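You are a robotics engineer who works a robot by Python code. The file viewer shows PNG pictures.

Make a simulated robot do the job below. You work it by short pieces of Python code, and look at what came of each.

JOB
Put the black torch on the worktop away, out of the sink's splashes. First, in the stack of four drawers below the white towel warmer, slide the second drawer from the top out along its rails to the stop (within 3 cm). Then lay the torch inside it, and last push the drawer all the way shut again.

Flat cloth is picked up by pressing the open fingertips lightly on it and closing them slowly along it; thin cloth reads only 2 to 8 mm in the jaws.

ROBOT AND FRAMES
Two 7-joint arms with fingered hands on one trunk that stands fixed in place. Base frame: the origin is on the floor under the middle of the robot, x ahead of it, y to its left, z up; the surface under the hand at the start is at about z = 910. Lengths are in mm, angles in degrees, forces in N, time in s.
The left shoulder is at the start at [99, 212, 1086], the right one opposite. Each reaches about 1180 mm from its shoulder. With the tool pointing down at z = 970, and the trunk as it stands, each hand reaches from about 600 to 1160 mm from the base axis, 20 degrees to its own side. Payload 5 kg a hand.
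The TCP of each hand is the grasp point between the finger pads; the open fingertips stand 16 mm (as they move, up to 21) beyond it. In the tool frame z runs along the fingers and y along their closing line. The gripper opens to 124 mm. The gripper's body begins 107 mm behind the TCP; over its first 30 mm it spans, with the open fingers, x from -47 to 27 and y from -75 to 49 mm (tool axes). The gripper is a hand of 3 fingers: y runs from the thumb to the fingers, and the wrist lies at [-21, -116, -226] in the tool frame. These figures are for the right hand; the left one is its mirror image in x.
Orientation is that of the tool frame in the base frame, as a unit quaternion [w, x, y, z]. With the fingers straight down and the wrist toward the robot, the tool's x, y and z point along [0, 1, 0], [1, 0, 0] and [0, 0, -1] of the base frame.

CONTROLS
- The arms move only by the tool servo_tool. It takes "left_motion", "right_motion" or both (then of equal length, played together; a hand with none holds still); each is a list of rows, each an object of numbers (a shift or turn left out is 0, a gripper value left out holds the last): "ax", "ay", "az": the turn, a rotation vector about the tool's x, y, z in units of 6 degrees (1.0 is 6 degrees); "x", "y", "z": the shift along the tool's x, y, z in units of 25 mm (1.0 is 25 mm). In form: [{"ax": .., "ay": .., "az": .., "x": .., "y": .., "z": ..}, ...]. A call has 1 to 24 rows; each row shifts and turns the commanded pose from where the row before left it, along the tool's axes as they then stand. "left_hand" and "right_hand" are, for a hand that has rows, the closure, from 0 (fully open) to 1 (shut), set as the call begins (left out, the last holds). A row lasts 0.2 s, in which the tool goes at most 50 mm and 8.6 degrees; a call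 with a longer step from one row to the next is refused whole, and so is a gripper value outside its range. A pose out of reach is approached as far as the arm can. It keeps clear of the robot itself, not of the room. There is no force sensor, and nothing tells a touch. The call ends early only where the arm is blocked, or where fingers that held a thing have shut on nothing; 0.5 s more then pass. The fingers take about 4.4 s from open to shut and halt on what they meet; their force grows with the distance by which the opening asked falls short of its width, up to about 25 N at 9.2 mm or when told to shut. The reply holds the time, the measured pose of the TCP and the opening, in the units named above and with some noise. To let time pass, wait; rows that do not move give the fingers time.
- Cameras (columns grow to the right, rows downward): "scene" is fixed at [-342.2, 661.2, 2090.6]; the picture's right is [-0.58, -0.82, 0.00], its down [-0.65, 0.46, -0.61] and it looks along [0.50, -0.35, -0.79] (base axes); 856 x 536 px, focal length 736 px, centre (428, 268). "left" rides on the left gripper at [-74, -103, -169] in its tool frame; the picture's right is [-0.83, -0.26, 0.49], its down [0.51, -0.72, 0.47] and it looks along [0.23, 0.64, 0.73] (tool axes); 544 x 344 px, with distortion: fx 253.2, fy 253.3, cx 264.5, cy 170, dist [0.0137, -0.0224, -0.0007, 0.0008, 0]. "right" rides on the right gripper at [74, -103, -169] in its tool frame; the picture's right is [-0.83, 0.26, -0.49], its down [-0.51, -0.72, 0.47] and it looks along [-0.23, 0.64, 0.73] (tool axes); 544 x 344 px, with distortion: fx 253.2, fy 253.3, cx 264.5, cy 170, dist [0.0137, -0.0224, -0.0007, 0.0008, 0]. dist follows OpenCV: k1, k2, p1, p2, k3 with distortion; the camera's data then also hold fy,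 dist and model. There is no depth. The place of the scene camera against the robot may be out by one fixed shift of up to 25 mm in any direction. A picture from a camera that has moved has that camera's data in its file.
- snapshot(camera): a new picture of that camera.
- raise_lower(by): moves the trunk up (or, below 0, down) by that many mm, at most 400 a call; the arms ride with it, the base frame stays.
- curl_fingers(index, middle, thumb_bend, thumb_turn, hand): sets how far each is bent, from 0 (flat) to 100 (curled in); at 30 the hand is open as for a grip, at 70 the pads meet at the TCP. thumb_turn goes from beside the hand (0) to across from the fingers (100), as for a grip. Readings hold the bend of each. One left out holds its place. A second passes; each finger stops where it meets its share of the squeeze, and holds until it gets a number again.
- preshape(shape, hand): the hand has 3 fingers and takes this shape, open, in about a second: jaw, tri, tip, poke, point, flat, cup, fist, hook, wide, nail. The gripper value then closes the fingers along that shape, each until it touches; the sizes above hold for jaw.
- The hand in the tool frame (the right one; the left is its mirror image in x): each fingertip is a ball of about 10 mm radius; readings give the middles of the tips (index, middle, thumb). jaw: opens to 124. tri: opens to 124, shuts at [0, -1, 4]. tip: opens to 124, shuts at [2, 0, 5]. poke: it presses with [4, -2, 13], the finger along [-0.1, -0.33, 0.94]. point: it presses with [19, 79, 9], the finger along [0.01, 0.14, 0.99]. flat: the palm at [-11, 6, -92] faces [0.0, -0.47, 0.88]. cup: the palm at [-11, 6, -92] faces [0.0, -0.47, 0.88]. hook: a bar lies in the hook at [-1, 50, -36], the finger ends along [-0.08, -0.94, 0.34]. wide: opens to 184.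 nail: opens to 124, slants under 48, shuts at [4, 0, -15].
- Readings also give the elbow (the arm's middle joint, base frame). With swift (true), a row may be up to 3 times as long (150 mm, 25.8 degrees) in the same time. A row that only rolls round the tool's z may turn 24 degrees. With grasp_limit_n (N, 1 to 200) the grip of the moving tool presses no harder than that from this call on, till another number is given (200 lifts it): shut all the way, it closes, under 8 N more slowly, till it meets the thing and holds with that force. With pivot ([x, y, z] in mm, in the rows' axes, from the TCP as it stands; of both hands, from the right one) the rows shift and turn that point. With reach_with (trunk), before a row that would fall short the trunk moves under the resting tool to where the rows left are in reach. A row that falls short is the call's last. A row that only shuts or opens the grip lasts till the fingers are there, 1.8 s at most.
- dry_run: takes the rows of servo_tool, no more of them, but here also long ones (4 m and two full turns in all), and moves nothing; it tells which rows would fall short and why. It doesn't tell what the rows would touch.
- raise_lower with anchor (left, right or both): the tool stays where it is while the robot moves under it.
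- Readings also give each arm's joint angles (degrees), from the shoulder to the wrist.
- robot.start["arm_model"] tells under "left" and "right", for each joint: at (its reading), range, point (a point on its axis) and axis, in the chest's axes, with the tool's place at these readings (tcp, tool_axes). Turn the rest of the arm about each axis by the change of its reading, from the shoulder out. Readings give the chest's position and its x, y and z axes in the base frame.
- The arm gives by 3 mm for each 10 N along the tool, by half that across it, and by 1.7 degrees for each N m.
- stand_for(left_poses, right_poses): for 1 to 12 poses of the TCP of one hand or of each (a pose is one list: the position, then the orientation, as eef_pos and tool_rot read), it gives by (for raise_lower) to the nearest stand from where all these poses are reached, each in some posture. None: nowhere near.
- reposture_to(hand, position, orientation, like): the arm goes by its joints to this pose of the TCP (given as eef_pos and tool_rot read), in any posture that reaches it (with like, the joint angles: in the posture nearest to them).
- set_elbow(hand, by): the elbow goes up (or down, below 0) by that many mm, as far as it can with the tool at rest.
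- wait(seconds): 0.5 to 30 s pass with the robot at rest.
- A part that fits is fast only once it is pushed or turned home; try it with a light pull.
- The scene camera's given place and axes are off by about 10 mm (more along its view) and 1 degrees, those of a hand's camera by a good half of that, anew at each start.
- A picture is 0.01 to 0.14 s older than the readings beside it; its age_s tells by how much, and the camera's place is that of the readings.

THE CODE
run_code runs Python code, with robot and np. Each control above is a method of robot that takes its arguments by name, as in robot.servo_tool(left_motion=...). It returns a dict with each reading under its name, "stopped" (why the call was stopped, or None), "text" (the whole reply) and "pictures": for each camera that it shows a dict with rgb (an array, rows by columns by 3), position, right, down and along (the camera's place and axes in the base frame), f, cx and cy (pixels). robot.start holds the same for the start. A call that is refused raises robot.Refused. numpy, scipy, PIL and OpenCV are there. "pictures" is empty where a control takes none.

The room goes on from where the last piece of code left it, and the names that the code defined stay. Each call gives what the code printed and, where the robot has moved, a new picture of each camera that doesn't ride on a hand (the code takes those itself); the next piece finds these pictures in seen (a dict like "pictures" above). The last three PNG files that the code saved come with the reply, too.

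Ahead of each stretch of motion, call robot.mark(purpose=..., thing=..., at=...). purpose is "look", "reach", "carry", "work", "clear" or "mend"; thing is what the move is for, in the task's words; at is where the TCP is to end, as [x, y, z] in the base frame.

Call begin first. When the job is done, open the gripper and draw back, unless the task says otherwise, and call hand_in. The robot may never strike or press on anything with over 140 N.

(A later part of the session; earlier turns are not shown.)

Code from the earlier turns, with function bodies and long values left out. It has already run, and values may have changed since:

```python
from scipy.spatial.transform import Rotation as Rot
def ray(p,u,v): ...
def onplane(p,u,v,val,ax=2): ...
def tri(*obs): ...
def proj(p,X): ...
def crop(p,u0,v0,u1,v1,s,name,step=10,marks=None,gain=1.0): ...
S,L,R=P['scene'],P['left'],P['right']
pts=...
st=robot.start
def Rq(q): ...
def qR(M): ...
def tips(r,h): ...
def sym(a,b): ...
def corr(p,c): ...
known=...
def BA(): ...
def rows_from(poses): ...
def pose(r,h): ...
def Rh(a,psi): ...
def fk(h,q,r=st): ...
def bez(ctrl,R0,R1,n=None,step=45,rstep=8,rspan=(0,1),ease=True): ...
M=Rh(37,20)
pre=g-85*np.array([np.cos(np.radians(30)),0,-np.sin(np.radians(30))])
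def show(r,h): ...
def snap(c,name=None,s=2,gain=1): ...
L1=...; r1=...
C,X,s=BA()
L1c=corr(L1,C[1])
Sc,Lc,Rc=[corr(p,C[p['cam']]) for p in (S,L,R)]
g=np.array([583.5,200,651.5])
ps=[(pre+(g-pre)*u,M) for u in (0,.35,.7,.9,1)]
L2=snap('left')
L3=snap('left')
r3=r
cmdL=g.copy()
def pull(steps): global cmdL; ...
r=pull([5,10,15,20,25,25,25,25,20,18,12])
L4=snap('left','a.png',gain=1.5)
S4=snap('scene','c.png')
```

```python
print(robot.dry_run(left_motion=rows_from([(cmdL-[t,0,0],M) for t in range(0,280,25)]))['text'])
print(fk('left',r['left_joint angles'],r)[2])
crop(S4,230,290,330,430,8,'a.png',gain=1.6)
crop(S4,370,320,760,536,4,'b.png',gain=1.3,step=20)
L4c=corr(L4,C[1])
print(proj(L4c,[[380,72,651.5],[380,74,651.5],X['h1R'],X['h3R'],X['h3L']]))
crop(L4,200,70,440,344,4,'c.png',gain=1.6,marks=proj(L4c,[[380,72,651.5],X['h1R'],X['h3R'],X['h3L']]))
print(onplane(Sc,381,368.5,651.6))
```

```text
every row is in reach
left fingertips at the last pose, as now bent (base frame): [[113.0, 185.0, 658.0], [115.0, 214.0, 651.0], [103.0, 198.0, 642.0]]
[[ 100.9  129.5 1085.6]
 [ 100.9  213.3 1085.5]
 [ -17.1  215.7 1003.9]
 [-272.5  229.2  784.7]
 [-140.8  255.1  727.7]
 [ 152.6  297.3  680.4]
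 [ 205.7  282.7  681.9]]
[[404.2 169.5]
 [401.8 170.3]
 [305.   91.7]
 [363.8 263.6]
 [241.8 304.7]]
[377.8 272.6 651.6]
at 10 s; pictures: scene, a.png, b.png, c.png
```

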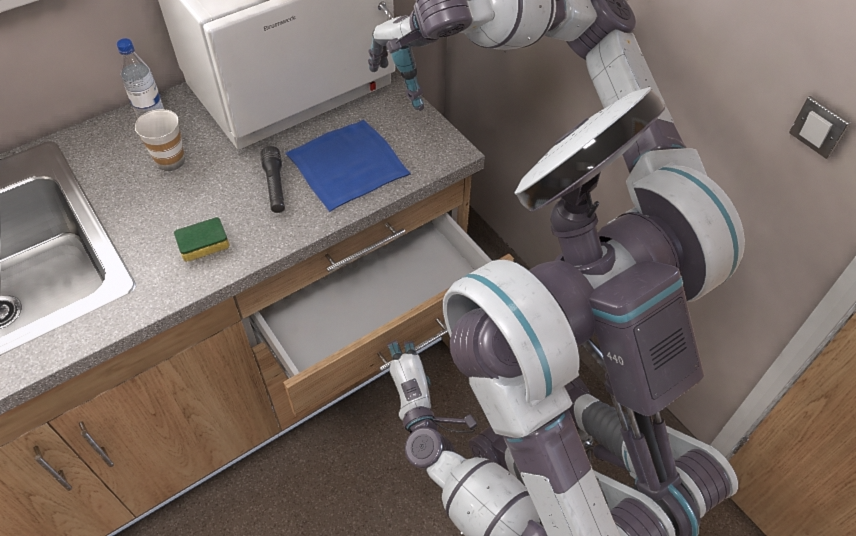

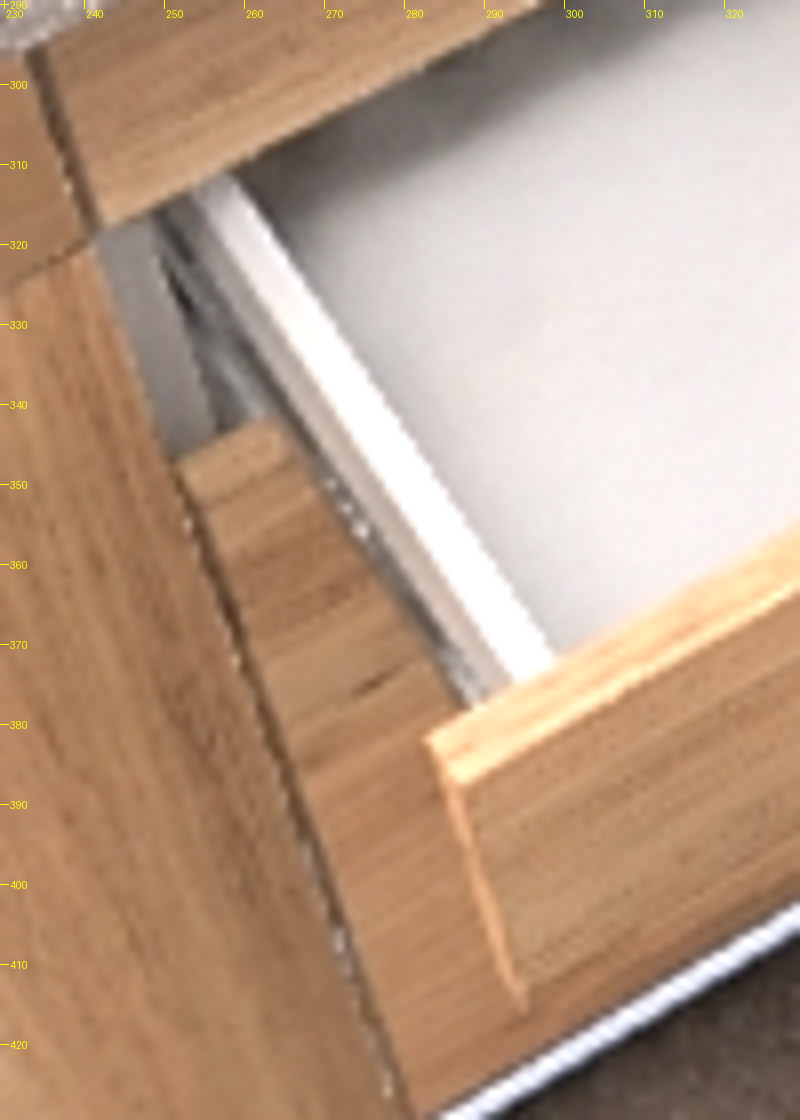

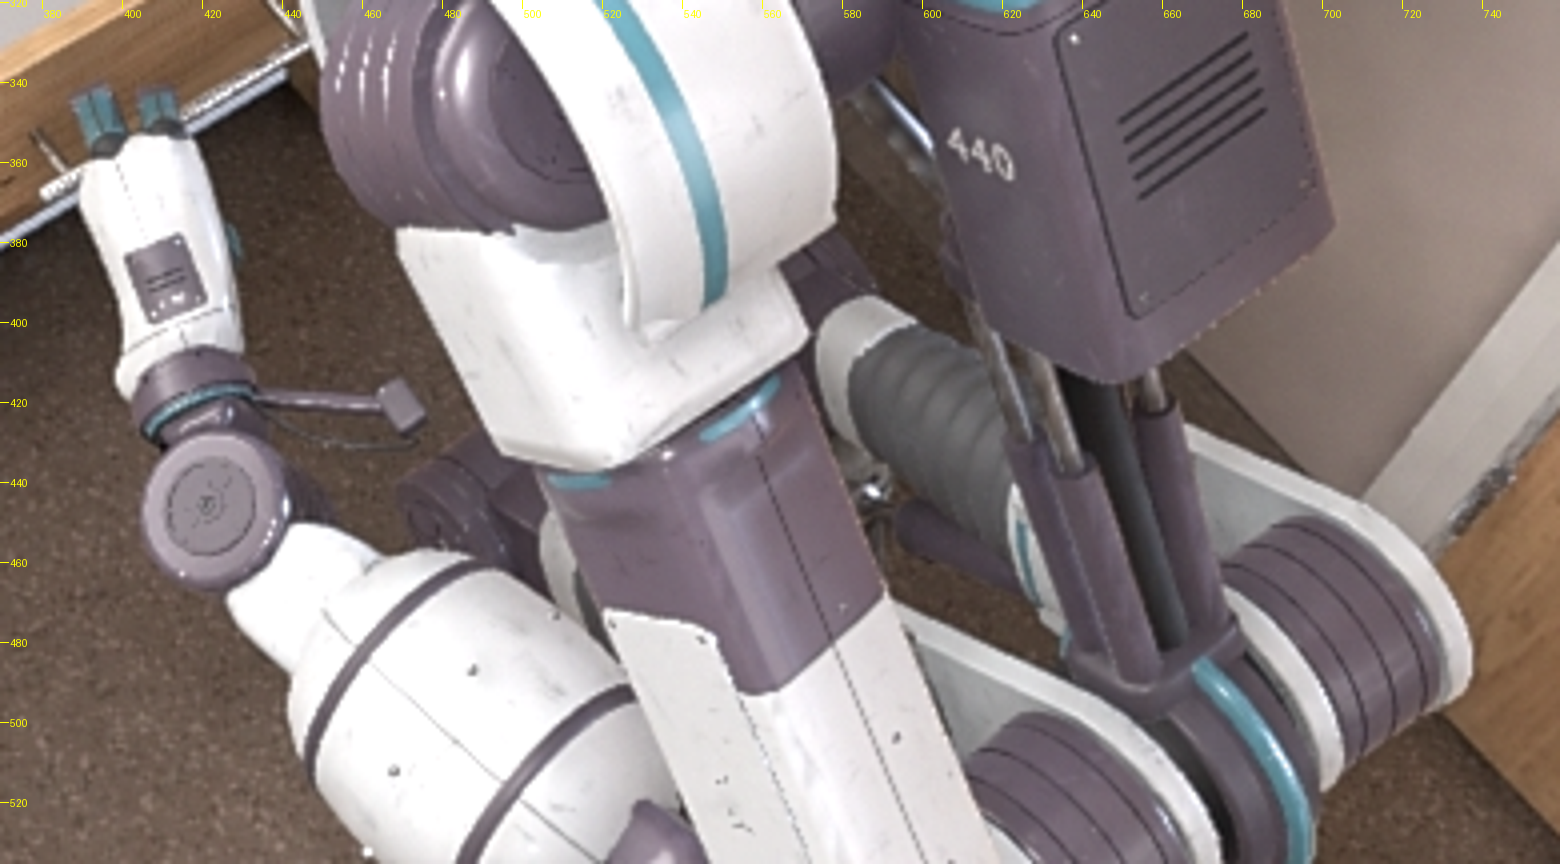

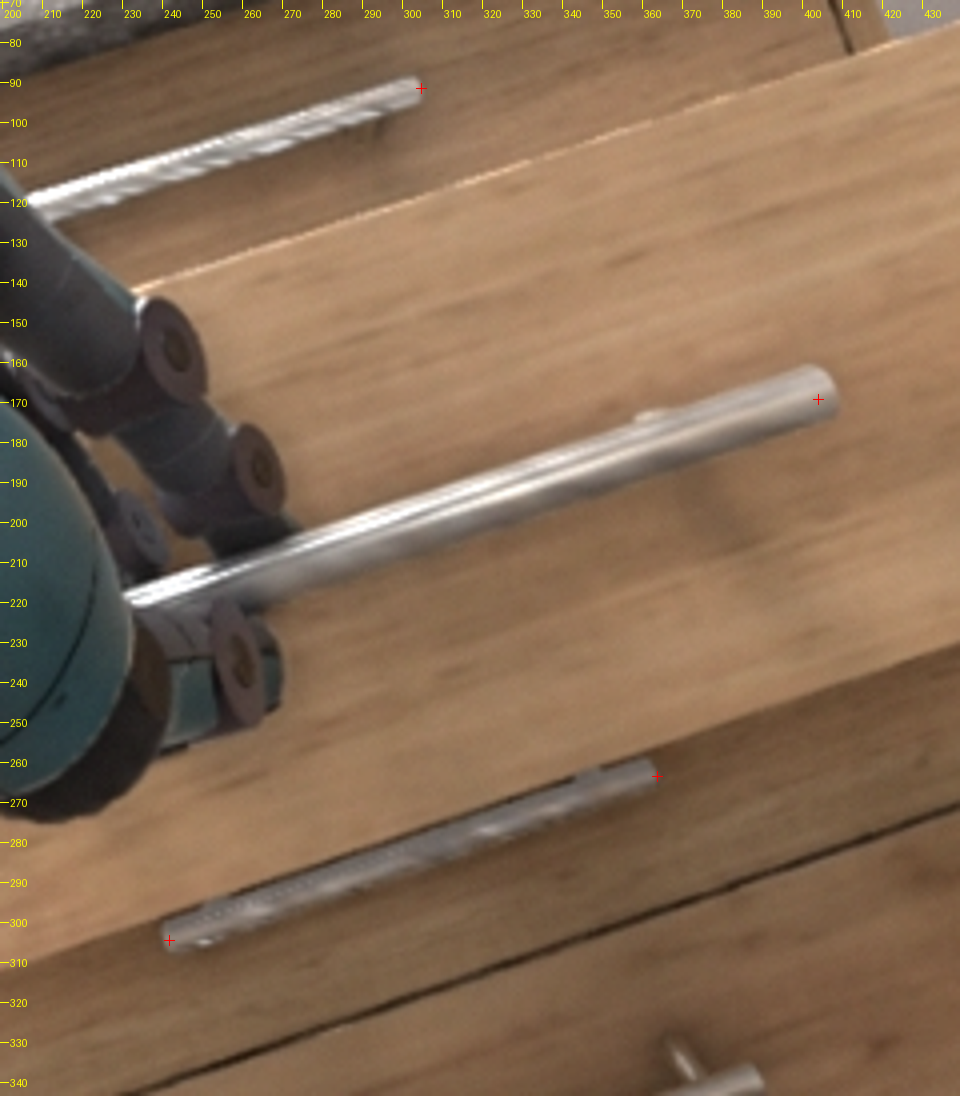

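```python
def sym(a,b):
    o1,d1=ray(Sc,*a);o2,d2=ray(Sc,*b);m=np.array([1,-1,1]);o2=o2*m;d2=d2*m
    t=np.linalg.lstsq(np.c_[d1,-d2],o2-o1,rcond=None)[0]
    return o1+t[0]*d1,o2+t[1]*d2
print('hip',sym((640,508),(706,460)),'knee',sym((487,430),(560,388)),'thigh',sym((520,452),(588,406)))
for z in (650,700,750,800): print(onplane(Sc,737,482,z),onplane(Sc,710,443,z),onplane(Sc,668,492,z))
print(r['chest axes'],r3['chest axes'],r['right_eef_pos'],r['right_joint angles'])
crop(S,440,360,760,536,4,'a.png',gain=1.3,step=20)
crop(S,130,330,330,536,5,'b.png',gain=1.3,step=20,marks=proj(Sc,fk('left',st['left_joint angles'])[2]))
```

```text
hip (array([-190.4,   82.9,  785.5]), array([-196.1,   82.8,  784.8])) knee (array([185.1, 108.7, 473.8]), array([171.8, 108.5, 469.6])) thigh (array([ 81.9, 101. , 533.5]), array([ 79.3, 101. , 532.8]))
[-249.1 -175.8  650. ] [-160.6 -194.9  650. ] [-183.9  -46.3  650. ]
[-252.2 -146.7  700. ] [-166.8 -165.2  700. ] [-189.3  -21.7  700. ]
[-255.3 -117.7  750. ] [-173.  -135.4  750. ] [-194.7    2.9  750. ]
[-258.4  -88.6  800. ] [-179.1 -105.7  800. ] [-200.1   27.5  800. ]
[[0.8065, -0.0004, -0.5912], [0.0, 1.0, -0.0008], [0.5912, 0.0007, 0.8065]] [[0.8066, 0.0, -0.591], [0.0, 1.0, -0.0001], [0.591, 0.0001, 0.8066]] [646.7, 36.1, 1154.6] [137.3, 25.0, -63.1, 113.0, -106.9, 112.2, -100.9]
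at 10 s; pictures: a.png, b.png
```

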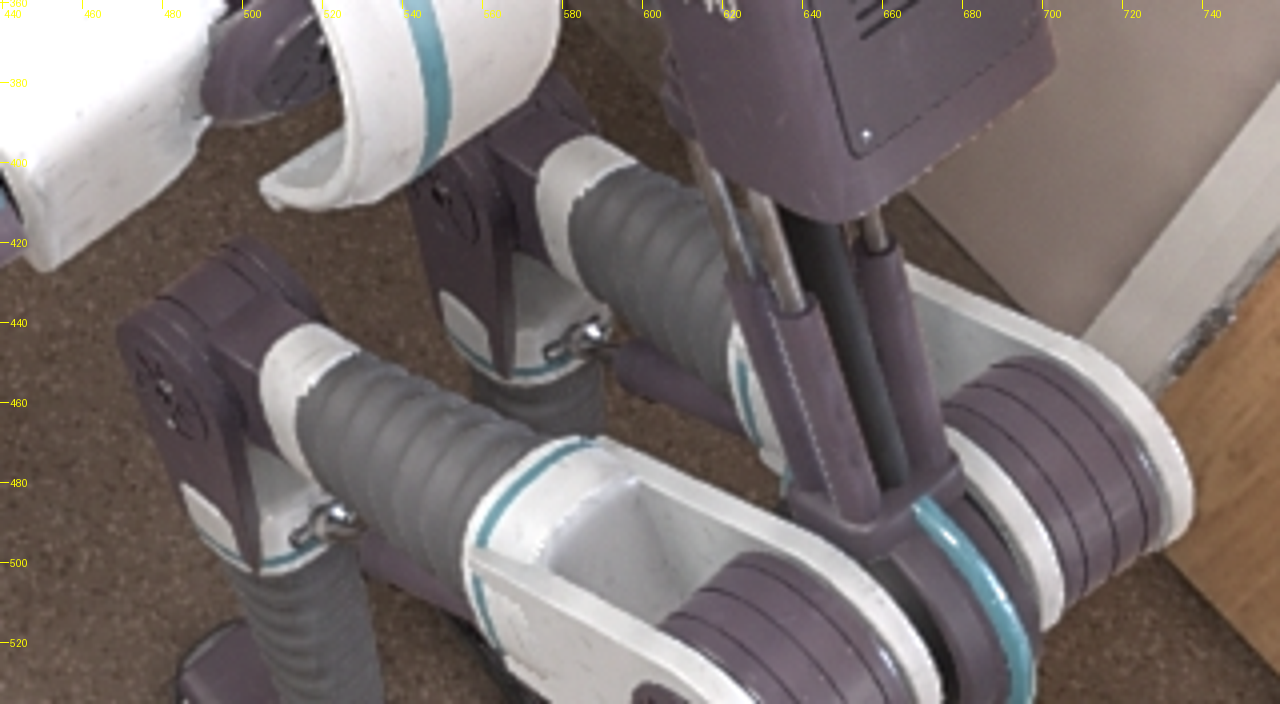

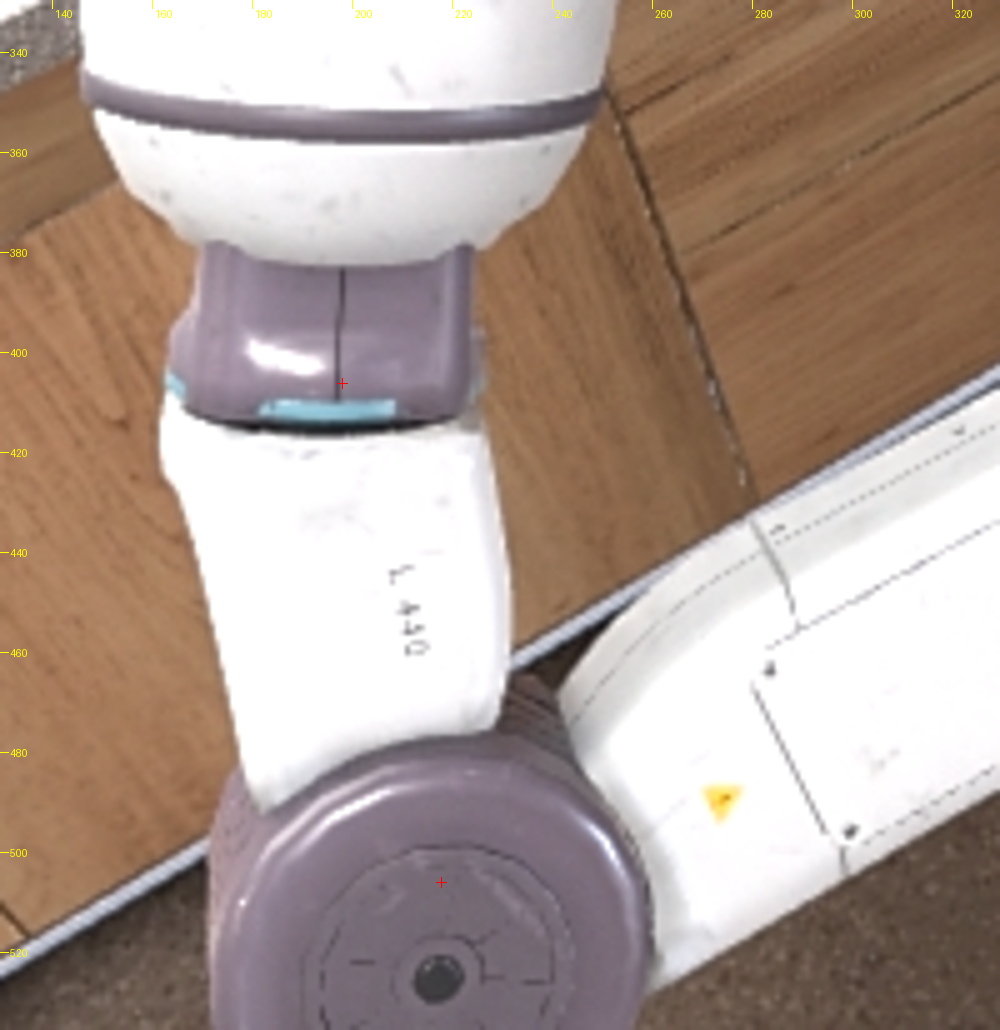

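```python
robot.mark(purpose='work',thing='second drawer from the top (slide it out to the stop)',at=(g-[350,0,0]).tolist())
r=robot.set_elbow(hand='left',by=25);show(r,'left')
for i in range(4):
    r=pull([15,18,12] if i==0 else [15,15])
    lag=r['left_eef_pos'][0]-cmdL[0]
    if r['stopped'] or lag>2.5 or r['left_finger_gap']>8 or r['chest position'][0]>86.5: break
L5=snap('left','a.png',gain=1.5);S5=snap('scene','c.png')
```

```text
stopped None t 11.1
  eef_pos [385.2, 199.8, 650.0]
  tool_rot [0.422, 0.676, 0.571, 0.199]
  finger_gap 1.0
  bend [70.0, 72.0, 68.0, 100.0]
  fingertips [[-9.7, 7.8, 5.1], [15.2, 2.0, 1.0], [0.8, -12.0, 3.3]]
  joint angles [-21.2, 13.6, 6.3, 135.3, 155.4, -17.0, -131.2]
  elbow [-273.7, 330.4, 802.8]
  chest [84.6, 1.3, 1097.9]
stopped None t 12.0
  eef_pos [340.4, 199.3, 650.3]
  tool_rot [0.42, 0.676, 0.571, 0.2]
  finger_gap 2.4
  bend [71.0, 73.0, 68.0, 100.0]
  fingertips [[-7.3, 7.3, 4.0], [14.4, 1.2, 0.9], [0.4, -11.9, 2.5]]
  joint angles [-26.8, 7.5, 9.4, 135.7, 148.4, -24.6, -126.3]
  elbow [-308.6, 280.6, 839.6]
  chest [83.8, 0.2, 1097.1]
  cmd [338.5 200.  651.5] lag [ 1.9 -0.7 -1.2] rot [ 0.1  0.1 -0.4]
stopped None t 12.8
  eef_pos [309.8, 199.1, 649.2]
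  tool_rot [0.422, 0.676, 0.569, 0.201]
  finger_gap 1.6
  bend [71.0, 72.0, 68.0, 100.0]
  fingertips [[-7.3, 7.3, 4.0], [15.8, 1.5, 1.1], [0.4, -11.9, 2.5]]
  joint angles [-30.7, 5.1, 10.5, 135.7, 149.1, -29.2, -128.0]
  elbow [-324.7, 259.4, 863.6]
  chest [83.8, 0.2, 1096.9]
  cmd [308.5 200.  651.5] lag [ 1.3 -0.9 -2.3] rot [-0.2 -0.  -0.2]
stopped None t 13.6
  eef_pos [280.7, 199.1, 649.2]
  tool_rot [0.421, 0.676, 0.57, 0.201]
  finger_gap 1.6
  bend [71.0, 72.0, 68.0, 100.0]
  fingertips [[-7.3, 7.3, 4.0], [15.8, 1.5, 1.1], [0.4, -11.9, 2.5]]
  joint angles [-34.2, 2.9, 11.5, 135.3, 150.0, -33.7, -129.5]
  elbow [-341.9, 243.9, 891.0]
  chest [83.6, 0.1, 1096.7]
  cmd [278.5 200.  651.5] lag [ 2.2 -0.9 -2.3] rot [-0.1  0.1 -0.3]
stopped None t 14.4
  eef_pos [250.8, 199.7, 648.7]
  tool_rot [0.421, 0.676, 0.57, 0.201]
  finger_gap 1.7
  bend [71.0, 72.0, 68.0, 100.0]
  fingertips [[-7.3, 7.3, 4.0], [15.8, 1.5, 1.1], [0.4, -11.9, 2.5]]
  joint angles [-37.5, 0.8, 12.5, 134.5, 150.8, -38.4, -130.9]
  elbow [-355.3, 227.1, 916.6]
  chest [83.7, 0.2, 1097.2]
  cmd [248.5 200.  651.5] lag [ 2.3 -0.3 -2.8] rot [-0.1  0.1 -0.3]
at 14 s; pictures: scene, a.png, c.png
```

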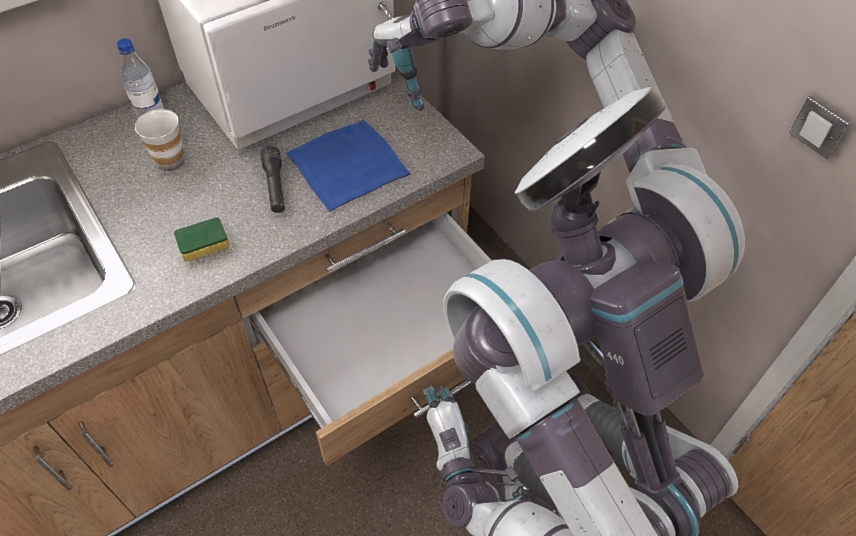

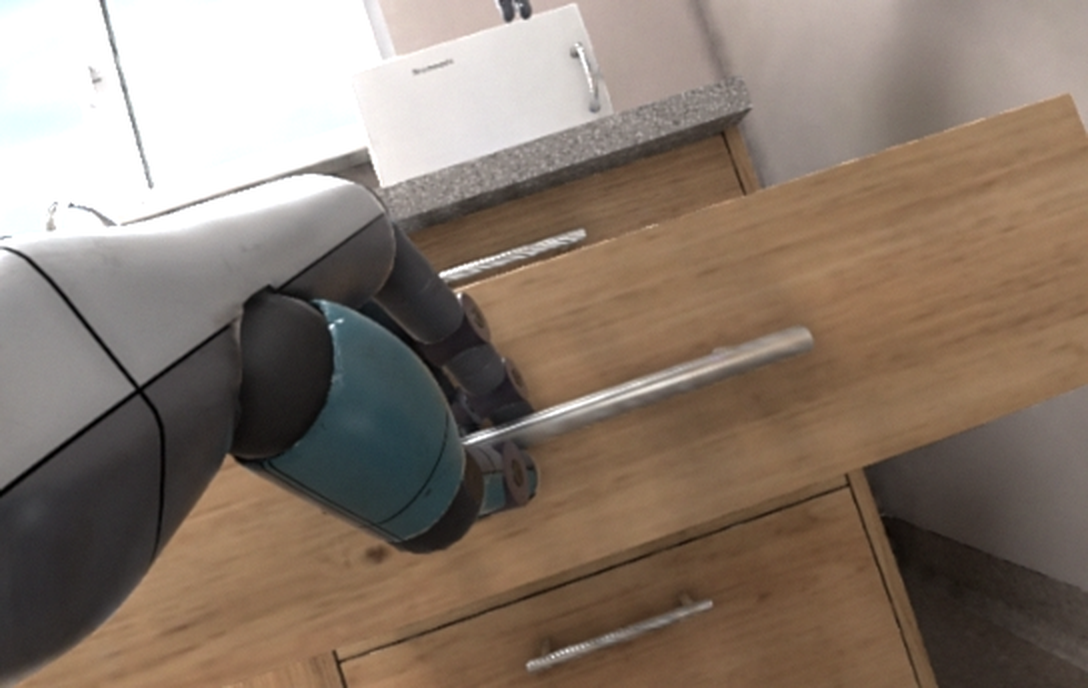

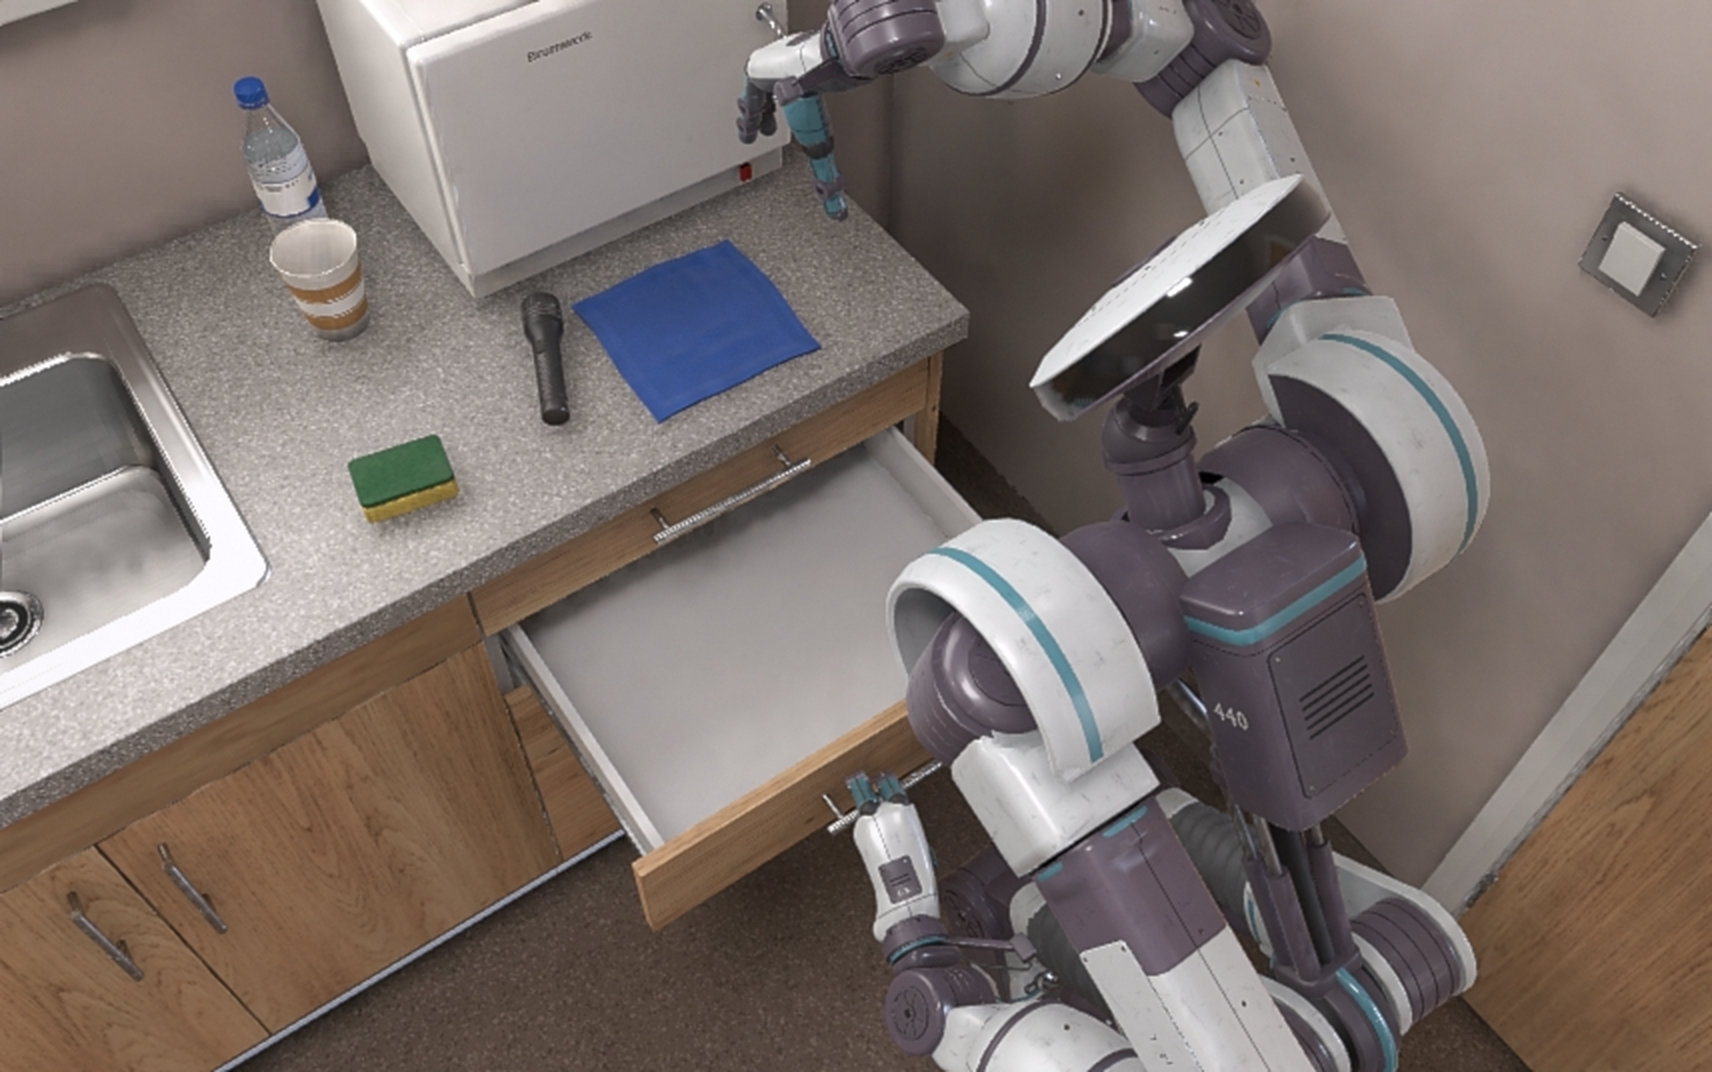

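```python
robot.mark(purpose='work',thing='second drawer from the top (slide it out to the stop)',at=(g-[400,0,0]).tolist())
for i in range(3):
    r=pull([13,12])
    lag=r['left_eef_pos'][0]-cmdL[0]
    if r['stopped'] or lag>3.8 or r['left_finger_gap']>5 or r['chest position'][0]>86: break
L6=snap('left','a.png',gain=1.5);S6=snap('scene','c.png')
```

```text
stopped None t 15.2
  eef_pos [225.5, 199.0, 650.1]
  tool_rot [0.421, 0.676, 0.57, 0.201]
  finger_gap 1.7
  bend [71.0, 72.0, 68.0, 100.0]
  fingertips [[-7.3, 7.3, 4.0], [15.8, 1.5, 1.1], [0.4, -11.9, 2.5]]
  joint angles [-40.3, -0.5, 13.0, 133.8, 151.8, -42.0, -132.5]
  elbow [-360.3, 213.8, 938.0]
  chest [83.6, 0.2, 1096.9]
  cmd [223.5 200.  651.5] lag [ 2.  -1.  -1.4] rot [-0.1  0.1 -0.3]
stopped None t 16.1
  eef_pos [201.8, 200.1, 649.7]
  tool_rot [0.422, 0.676, 0.569, 0.203]
  finger_gap 1.9
  bend [71.0, 72.0, 68.0, 100.0]
  fingertips [[-7.3, 7.3, 4.0], [15.8, 1.5, 1.1], [0.4, -11.9, 2.5]]
  joint angles [-42.7, -2.1, 13.7, 133.0, 152.5, -45.8, -133.5]
  elbow [-364.1, 203.7, 959.6]
  chest [83.2, 0.6, 1096.0]
  cmd [198.5 200.  651.5] lag [ 3.3  0.1 -1.8] rot [-0.3  0.2 -0.1]
stopped None t 17.0
  eef_pos [175.8, 199.3, 648.4]
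  tool_rot [0.422, 0.677, 0.569, 0.201]
  finger_gap 1.9
  bend [71.0, 72.0, 68.0, 100.0]
  fingertips [[-7.3, 7.3, 4.0], [15.8, 1.5, 1.1], [0.4, -11.9, 2.5]]
  joint angles [-45.2, -1.9, 13.5, 131.4, 154.8, -49.0, -136.4]
  elbow [-370.8, 204.3, 981.4]
  chest [83.7, 0.6, 1100.8]
  cmd [173.5 200.  651.5] lag [ 2.3 -0.7 -3.1] rot [-0.2 -0.  -0.1]
at 17 s; pictures: scene, a.png, c.png
```

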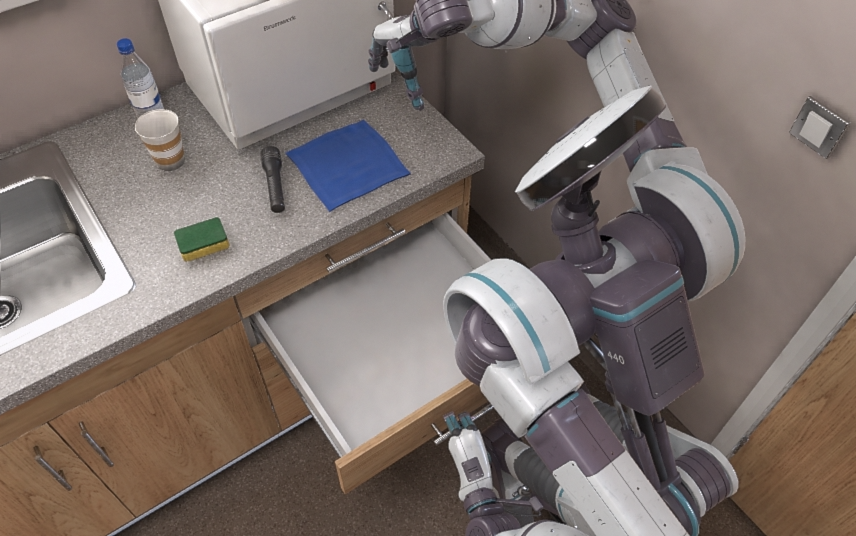

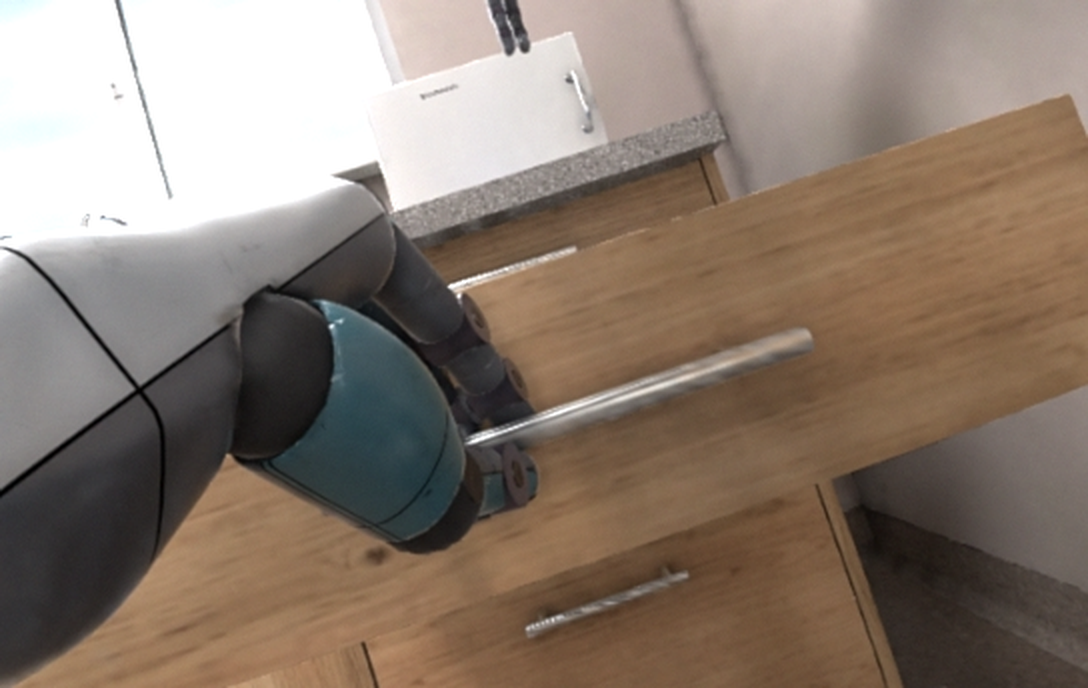

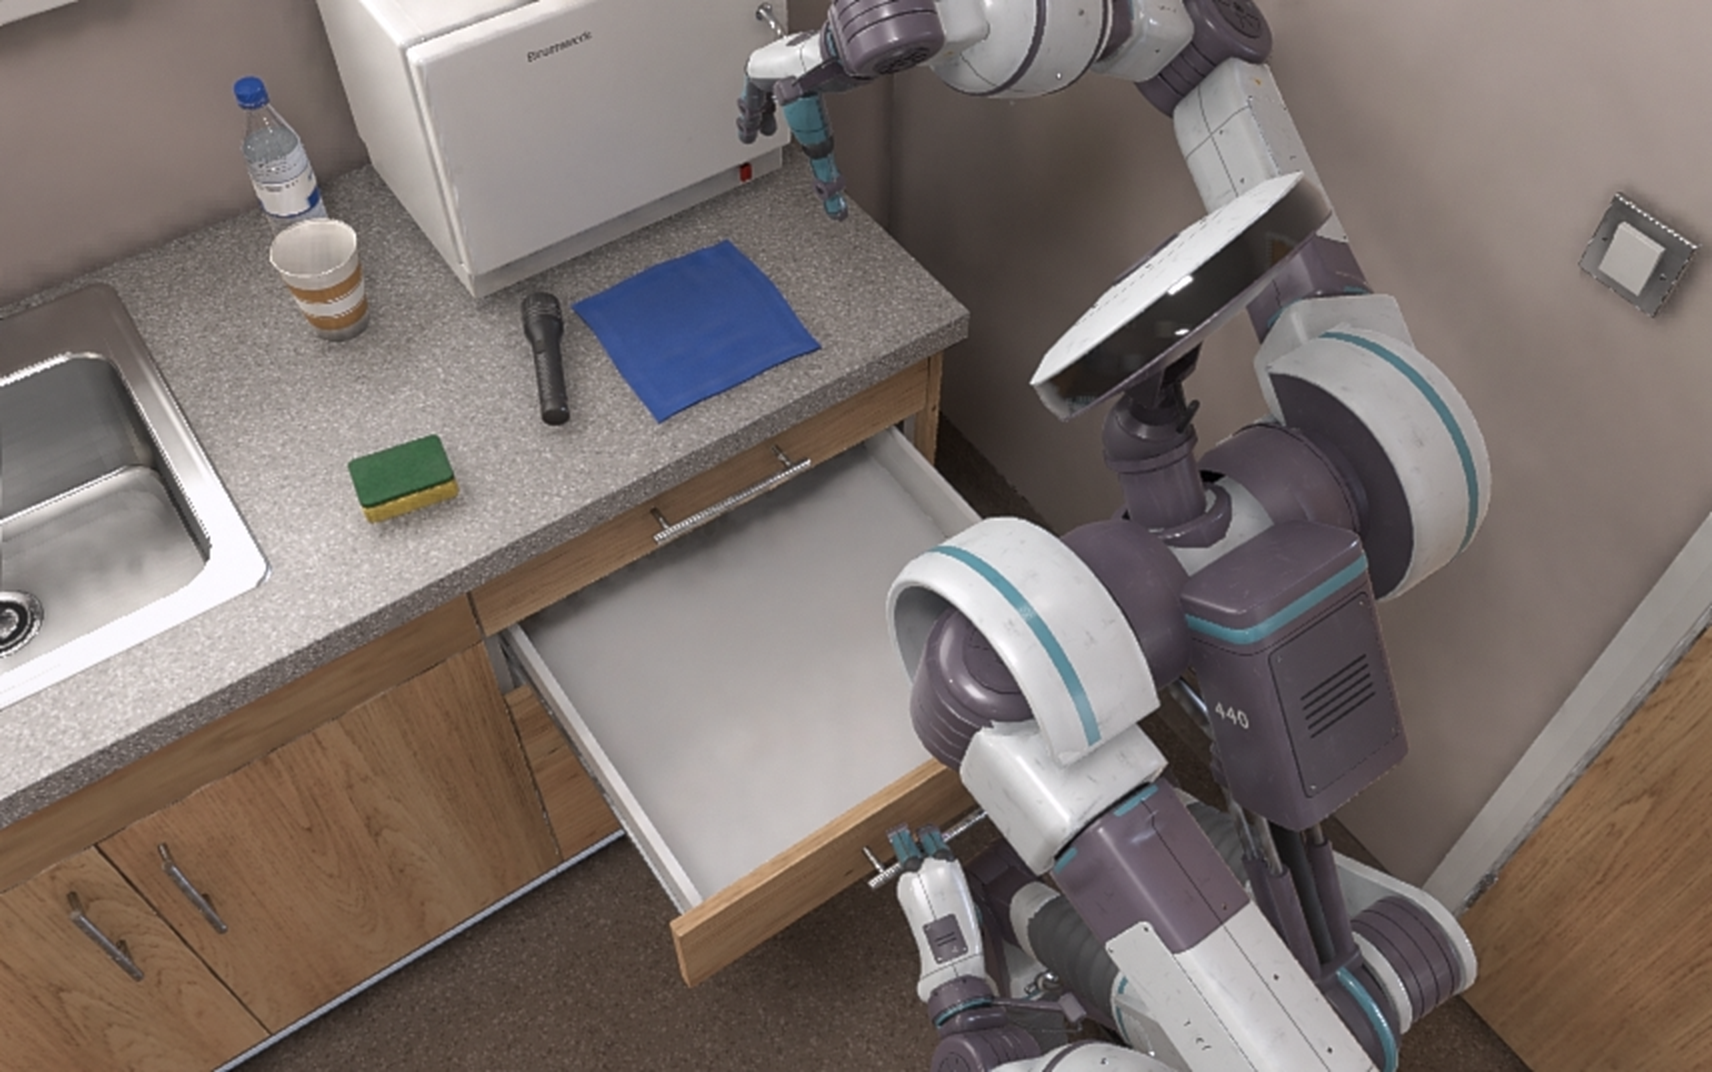

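```python
d=robot.dry_run(left_motion=rows_from([(cmdL-[t,0,0],M) for t in range(0,120,20)]))['text'];print(d)
print(L6['position'],fk('left',r['left_joint angles'],r)[2])
if d.startswith('every'):
  robot.mark(purpose='work',thing='second drawer from the top (slide it out to the stop)',at=(g-[460,0,0]).tolist())
  for i in range(3):
    r=pull([10,10])
    lag=r['left_eef_pos'][0]-cmdL[0]
    if r['stopped'] or lag>4.2 or r['left_finger_gap']>5 or r['chest position'][0]>86.5: break
L7=snap('left','a.png',gain=1.5);S7=snap('scene','c.png')
```

```text
every row is in reach
left fingertips at the last pose, as now bent (base frame): [[79.0, 191.0, 658.0], [80.0, 213.0, 651.0], [68.0, 200.0, 642.0]]
[-32.2 186.8 677.4] [[  99.9  128.5 1089. ]
 [  99.9  212.3 1089. ]
 [ -41.9  207.5 1067.3]
 [-367.8  204.8  982.1]
 [-284.   237.3  867.2]
 [ -56.4  296.3  680.5]
 [  -3.5  281.4  682.2]]
stopped None t 17.8
  eef_pos [155.6, 199.5, 650.1]
  tool_rot [0.421, 0.677, 0.569, 0.201]
  finger_gap 1.9
  bend [71.0, 72.0, 68.0, 100.0]
  fingertips [[-7.3, 7.3, 4.0], [15.8, 1.5, 1.1], [1.2, -12.4, 3.9]]
  joint angles [-47.7, -1.5, 13.2, 130.8, 157.1, -51.3, -139.1]
  elbow [-373.6, 207.7, 999.1]
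  chest [83.2, 1.3, 1096.5]
  cmd [153.5 200.  651.5] lag [ 2.1 -0.5 -1.4] rot [-0.1  0.  -0.1]
stopped None t 18.6
  eef_pos [136.4, 197.8, 649.1]
  tool_rot [0.422, 0.676, 0.569, 0.202]
  finger_gap 1.9
  bend [71.0, 72.0, 68.0, 100.0]
  fingertips [[-7.3, 7.3, 4.0], [15.8, 1.5, 1.1], [1.2, -12.4, 3.9]]
  joint angles [-49.5, -0.8, 12.5, 129.5, 159.3, -53.6, -141.8]
  elbow [-373.6, 214.3, 1014.9]
  chest [82.9, 0.4, 1097.8]
  cmd [133.5 200.  651.5] lag [ 2.9 -2.2 -2.4] rot [-0.3  0.1 -0.2]
stopped None t 19.4
  eef_pos [116.4, 198.8, 648.9]
  tool_rot [0.421, 0.676, 0.57, 0.201]
  finger_gap 1.9
  bend [71.0, 72.0, 68.0, 100.0]
  fingertips [[-7.3, 7.3, 4.0], [15.8, 1.5, 1.1], [1.2, -12.4, 3.9]]
  joint angles [-51.0, -1.8, 13.0, 128.2, 159.2, -56.6, -142.2]
  elbow [-376.7, 203.1, 1027.5]
  chest [82.7, 0.1, 1097.8]
  cmd [113.5 200.  651.5] lag [ 2.9 -1.2 -2.6] rot [-0.1  0.1 -0.3]
at 19 s; pictures: scene, a.png, c.png
```

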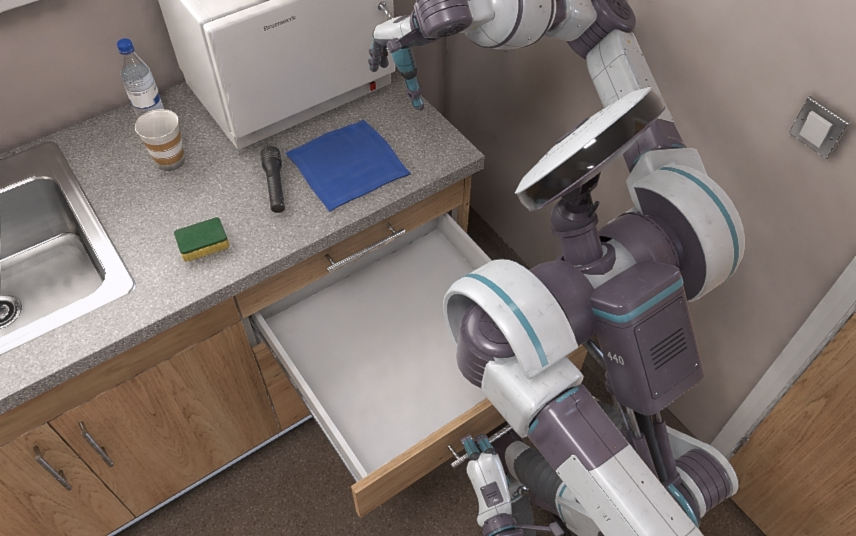

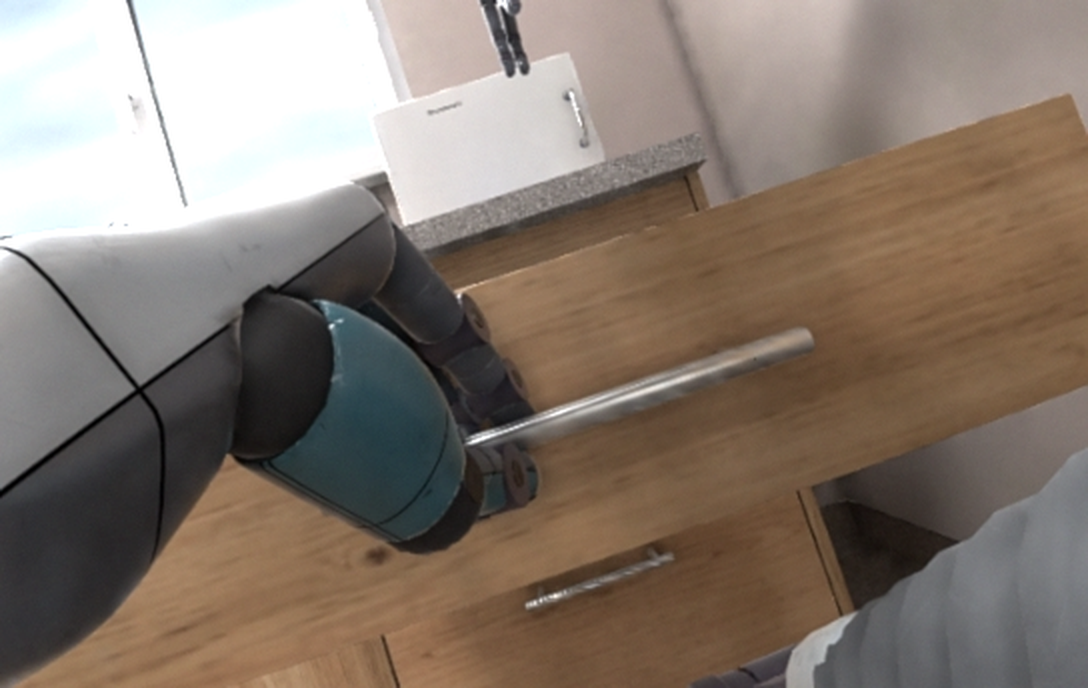

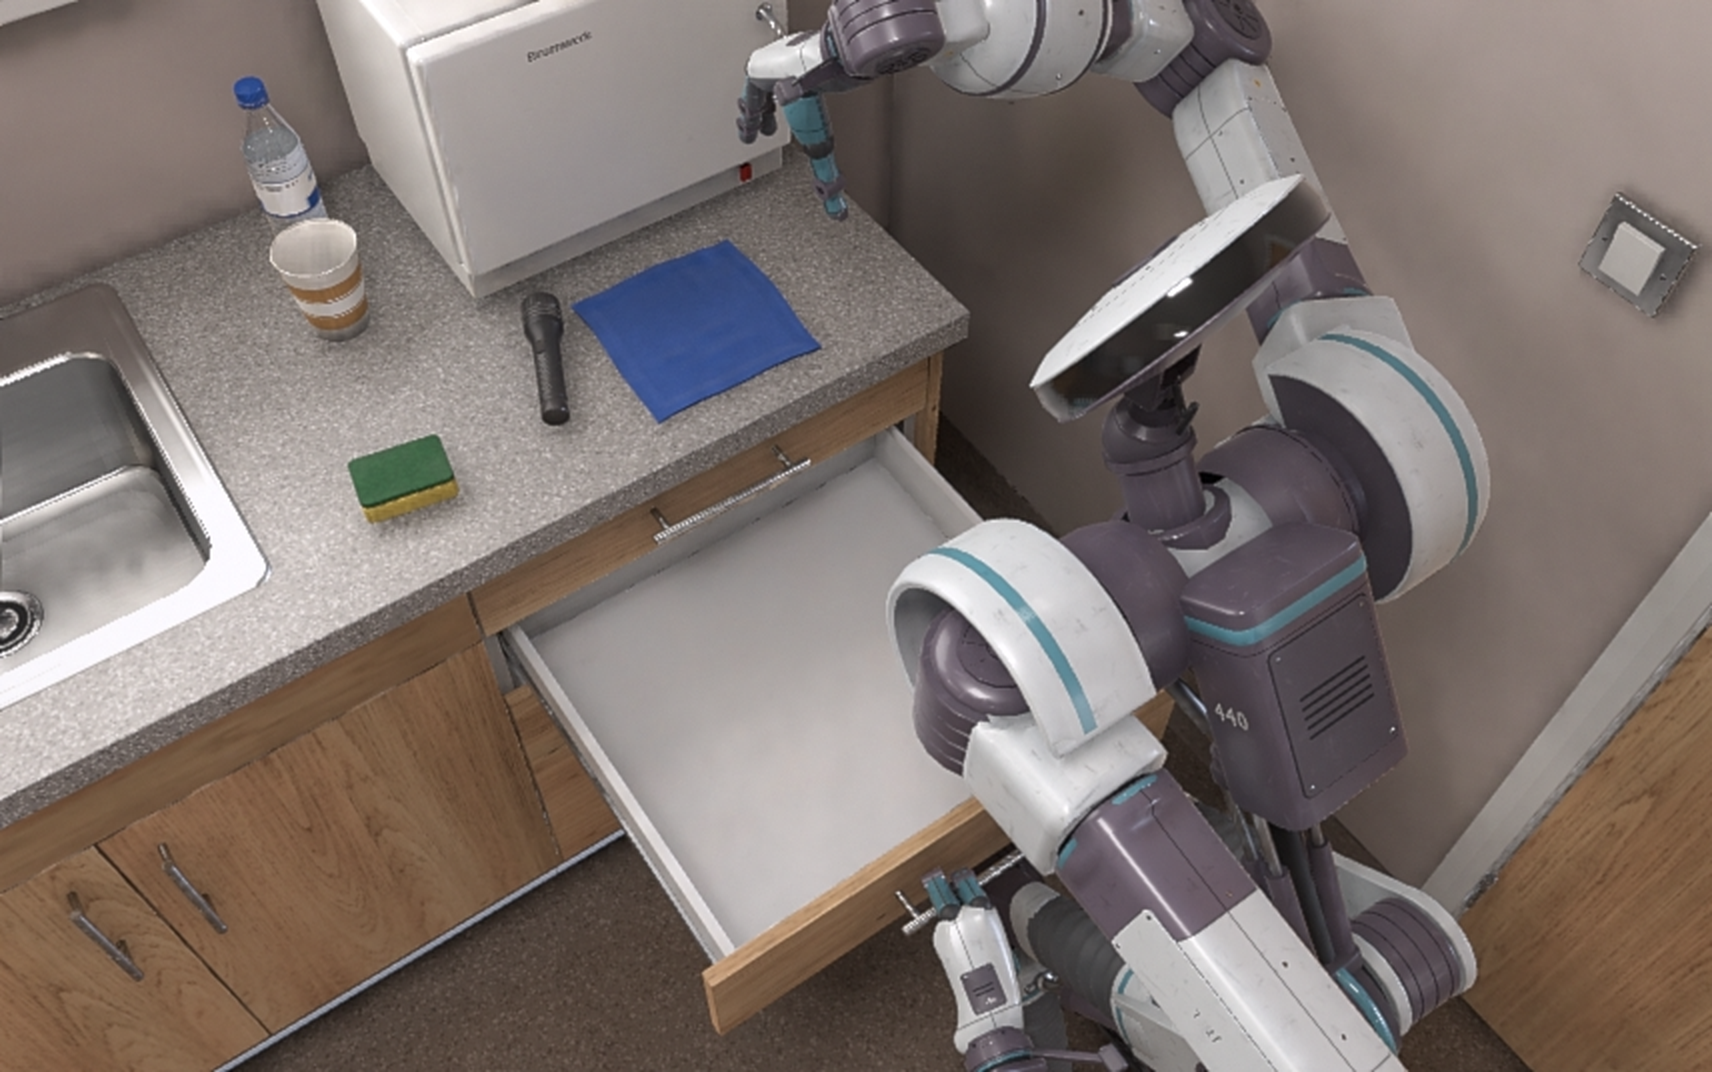

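```python
L7c=corr(L7,C[1]);print(L7c['position'])
for y in (90,105,120): print([onplane(L7c,u,v,y,1) for u,v in [(544,224),(500,257),(425,305),(395,326),(350,340)]])
print('drawer bottom',[onplane(L7c,u,v,151,0) for u,v in [(544,193),(410,243)]])
crop(S7,400,195,500,285,9,'a.png',gain=1.4);crop(S7,240,295,330,375,9,'b.png',gain=1.4)
R7=snap('right');crop(R7,0,230,240,344,5,'c.png',gain=1.3)
```

```text
[-92.  181.8 675.8]
[array([ -3.,  90., 630.]), array([ 22.2,  90. , 610.5]), array([110.3,  90. , 545.5]), array([198.6,  90. , 478.1]), array([594.1,  90. , 214.4])]
[array([-17.5, 105. , 637.5]), array([  3.5, 105. , 621.2]), array([ 77.3, 105. , 566.8]), array([151.1, 105. , 510.4]), array([482. , 105. , 289.8])]
[array([-32.1, 120. , 645. ]), array([-15.2, 120. , 631.9]), array([ 44.2, 120. , 588.1]), array([103.6, 120. , 542.7]), array([369.9, 120. , 365.2])]
drawer bottom [array([151. , -79.6, 579.2]), array([151. ,  65.4, 578.2])]
at 19 s; pictures: a.png, b.png, c.png
```

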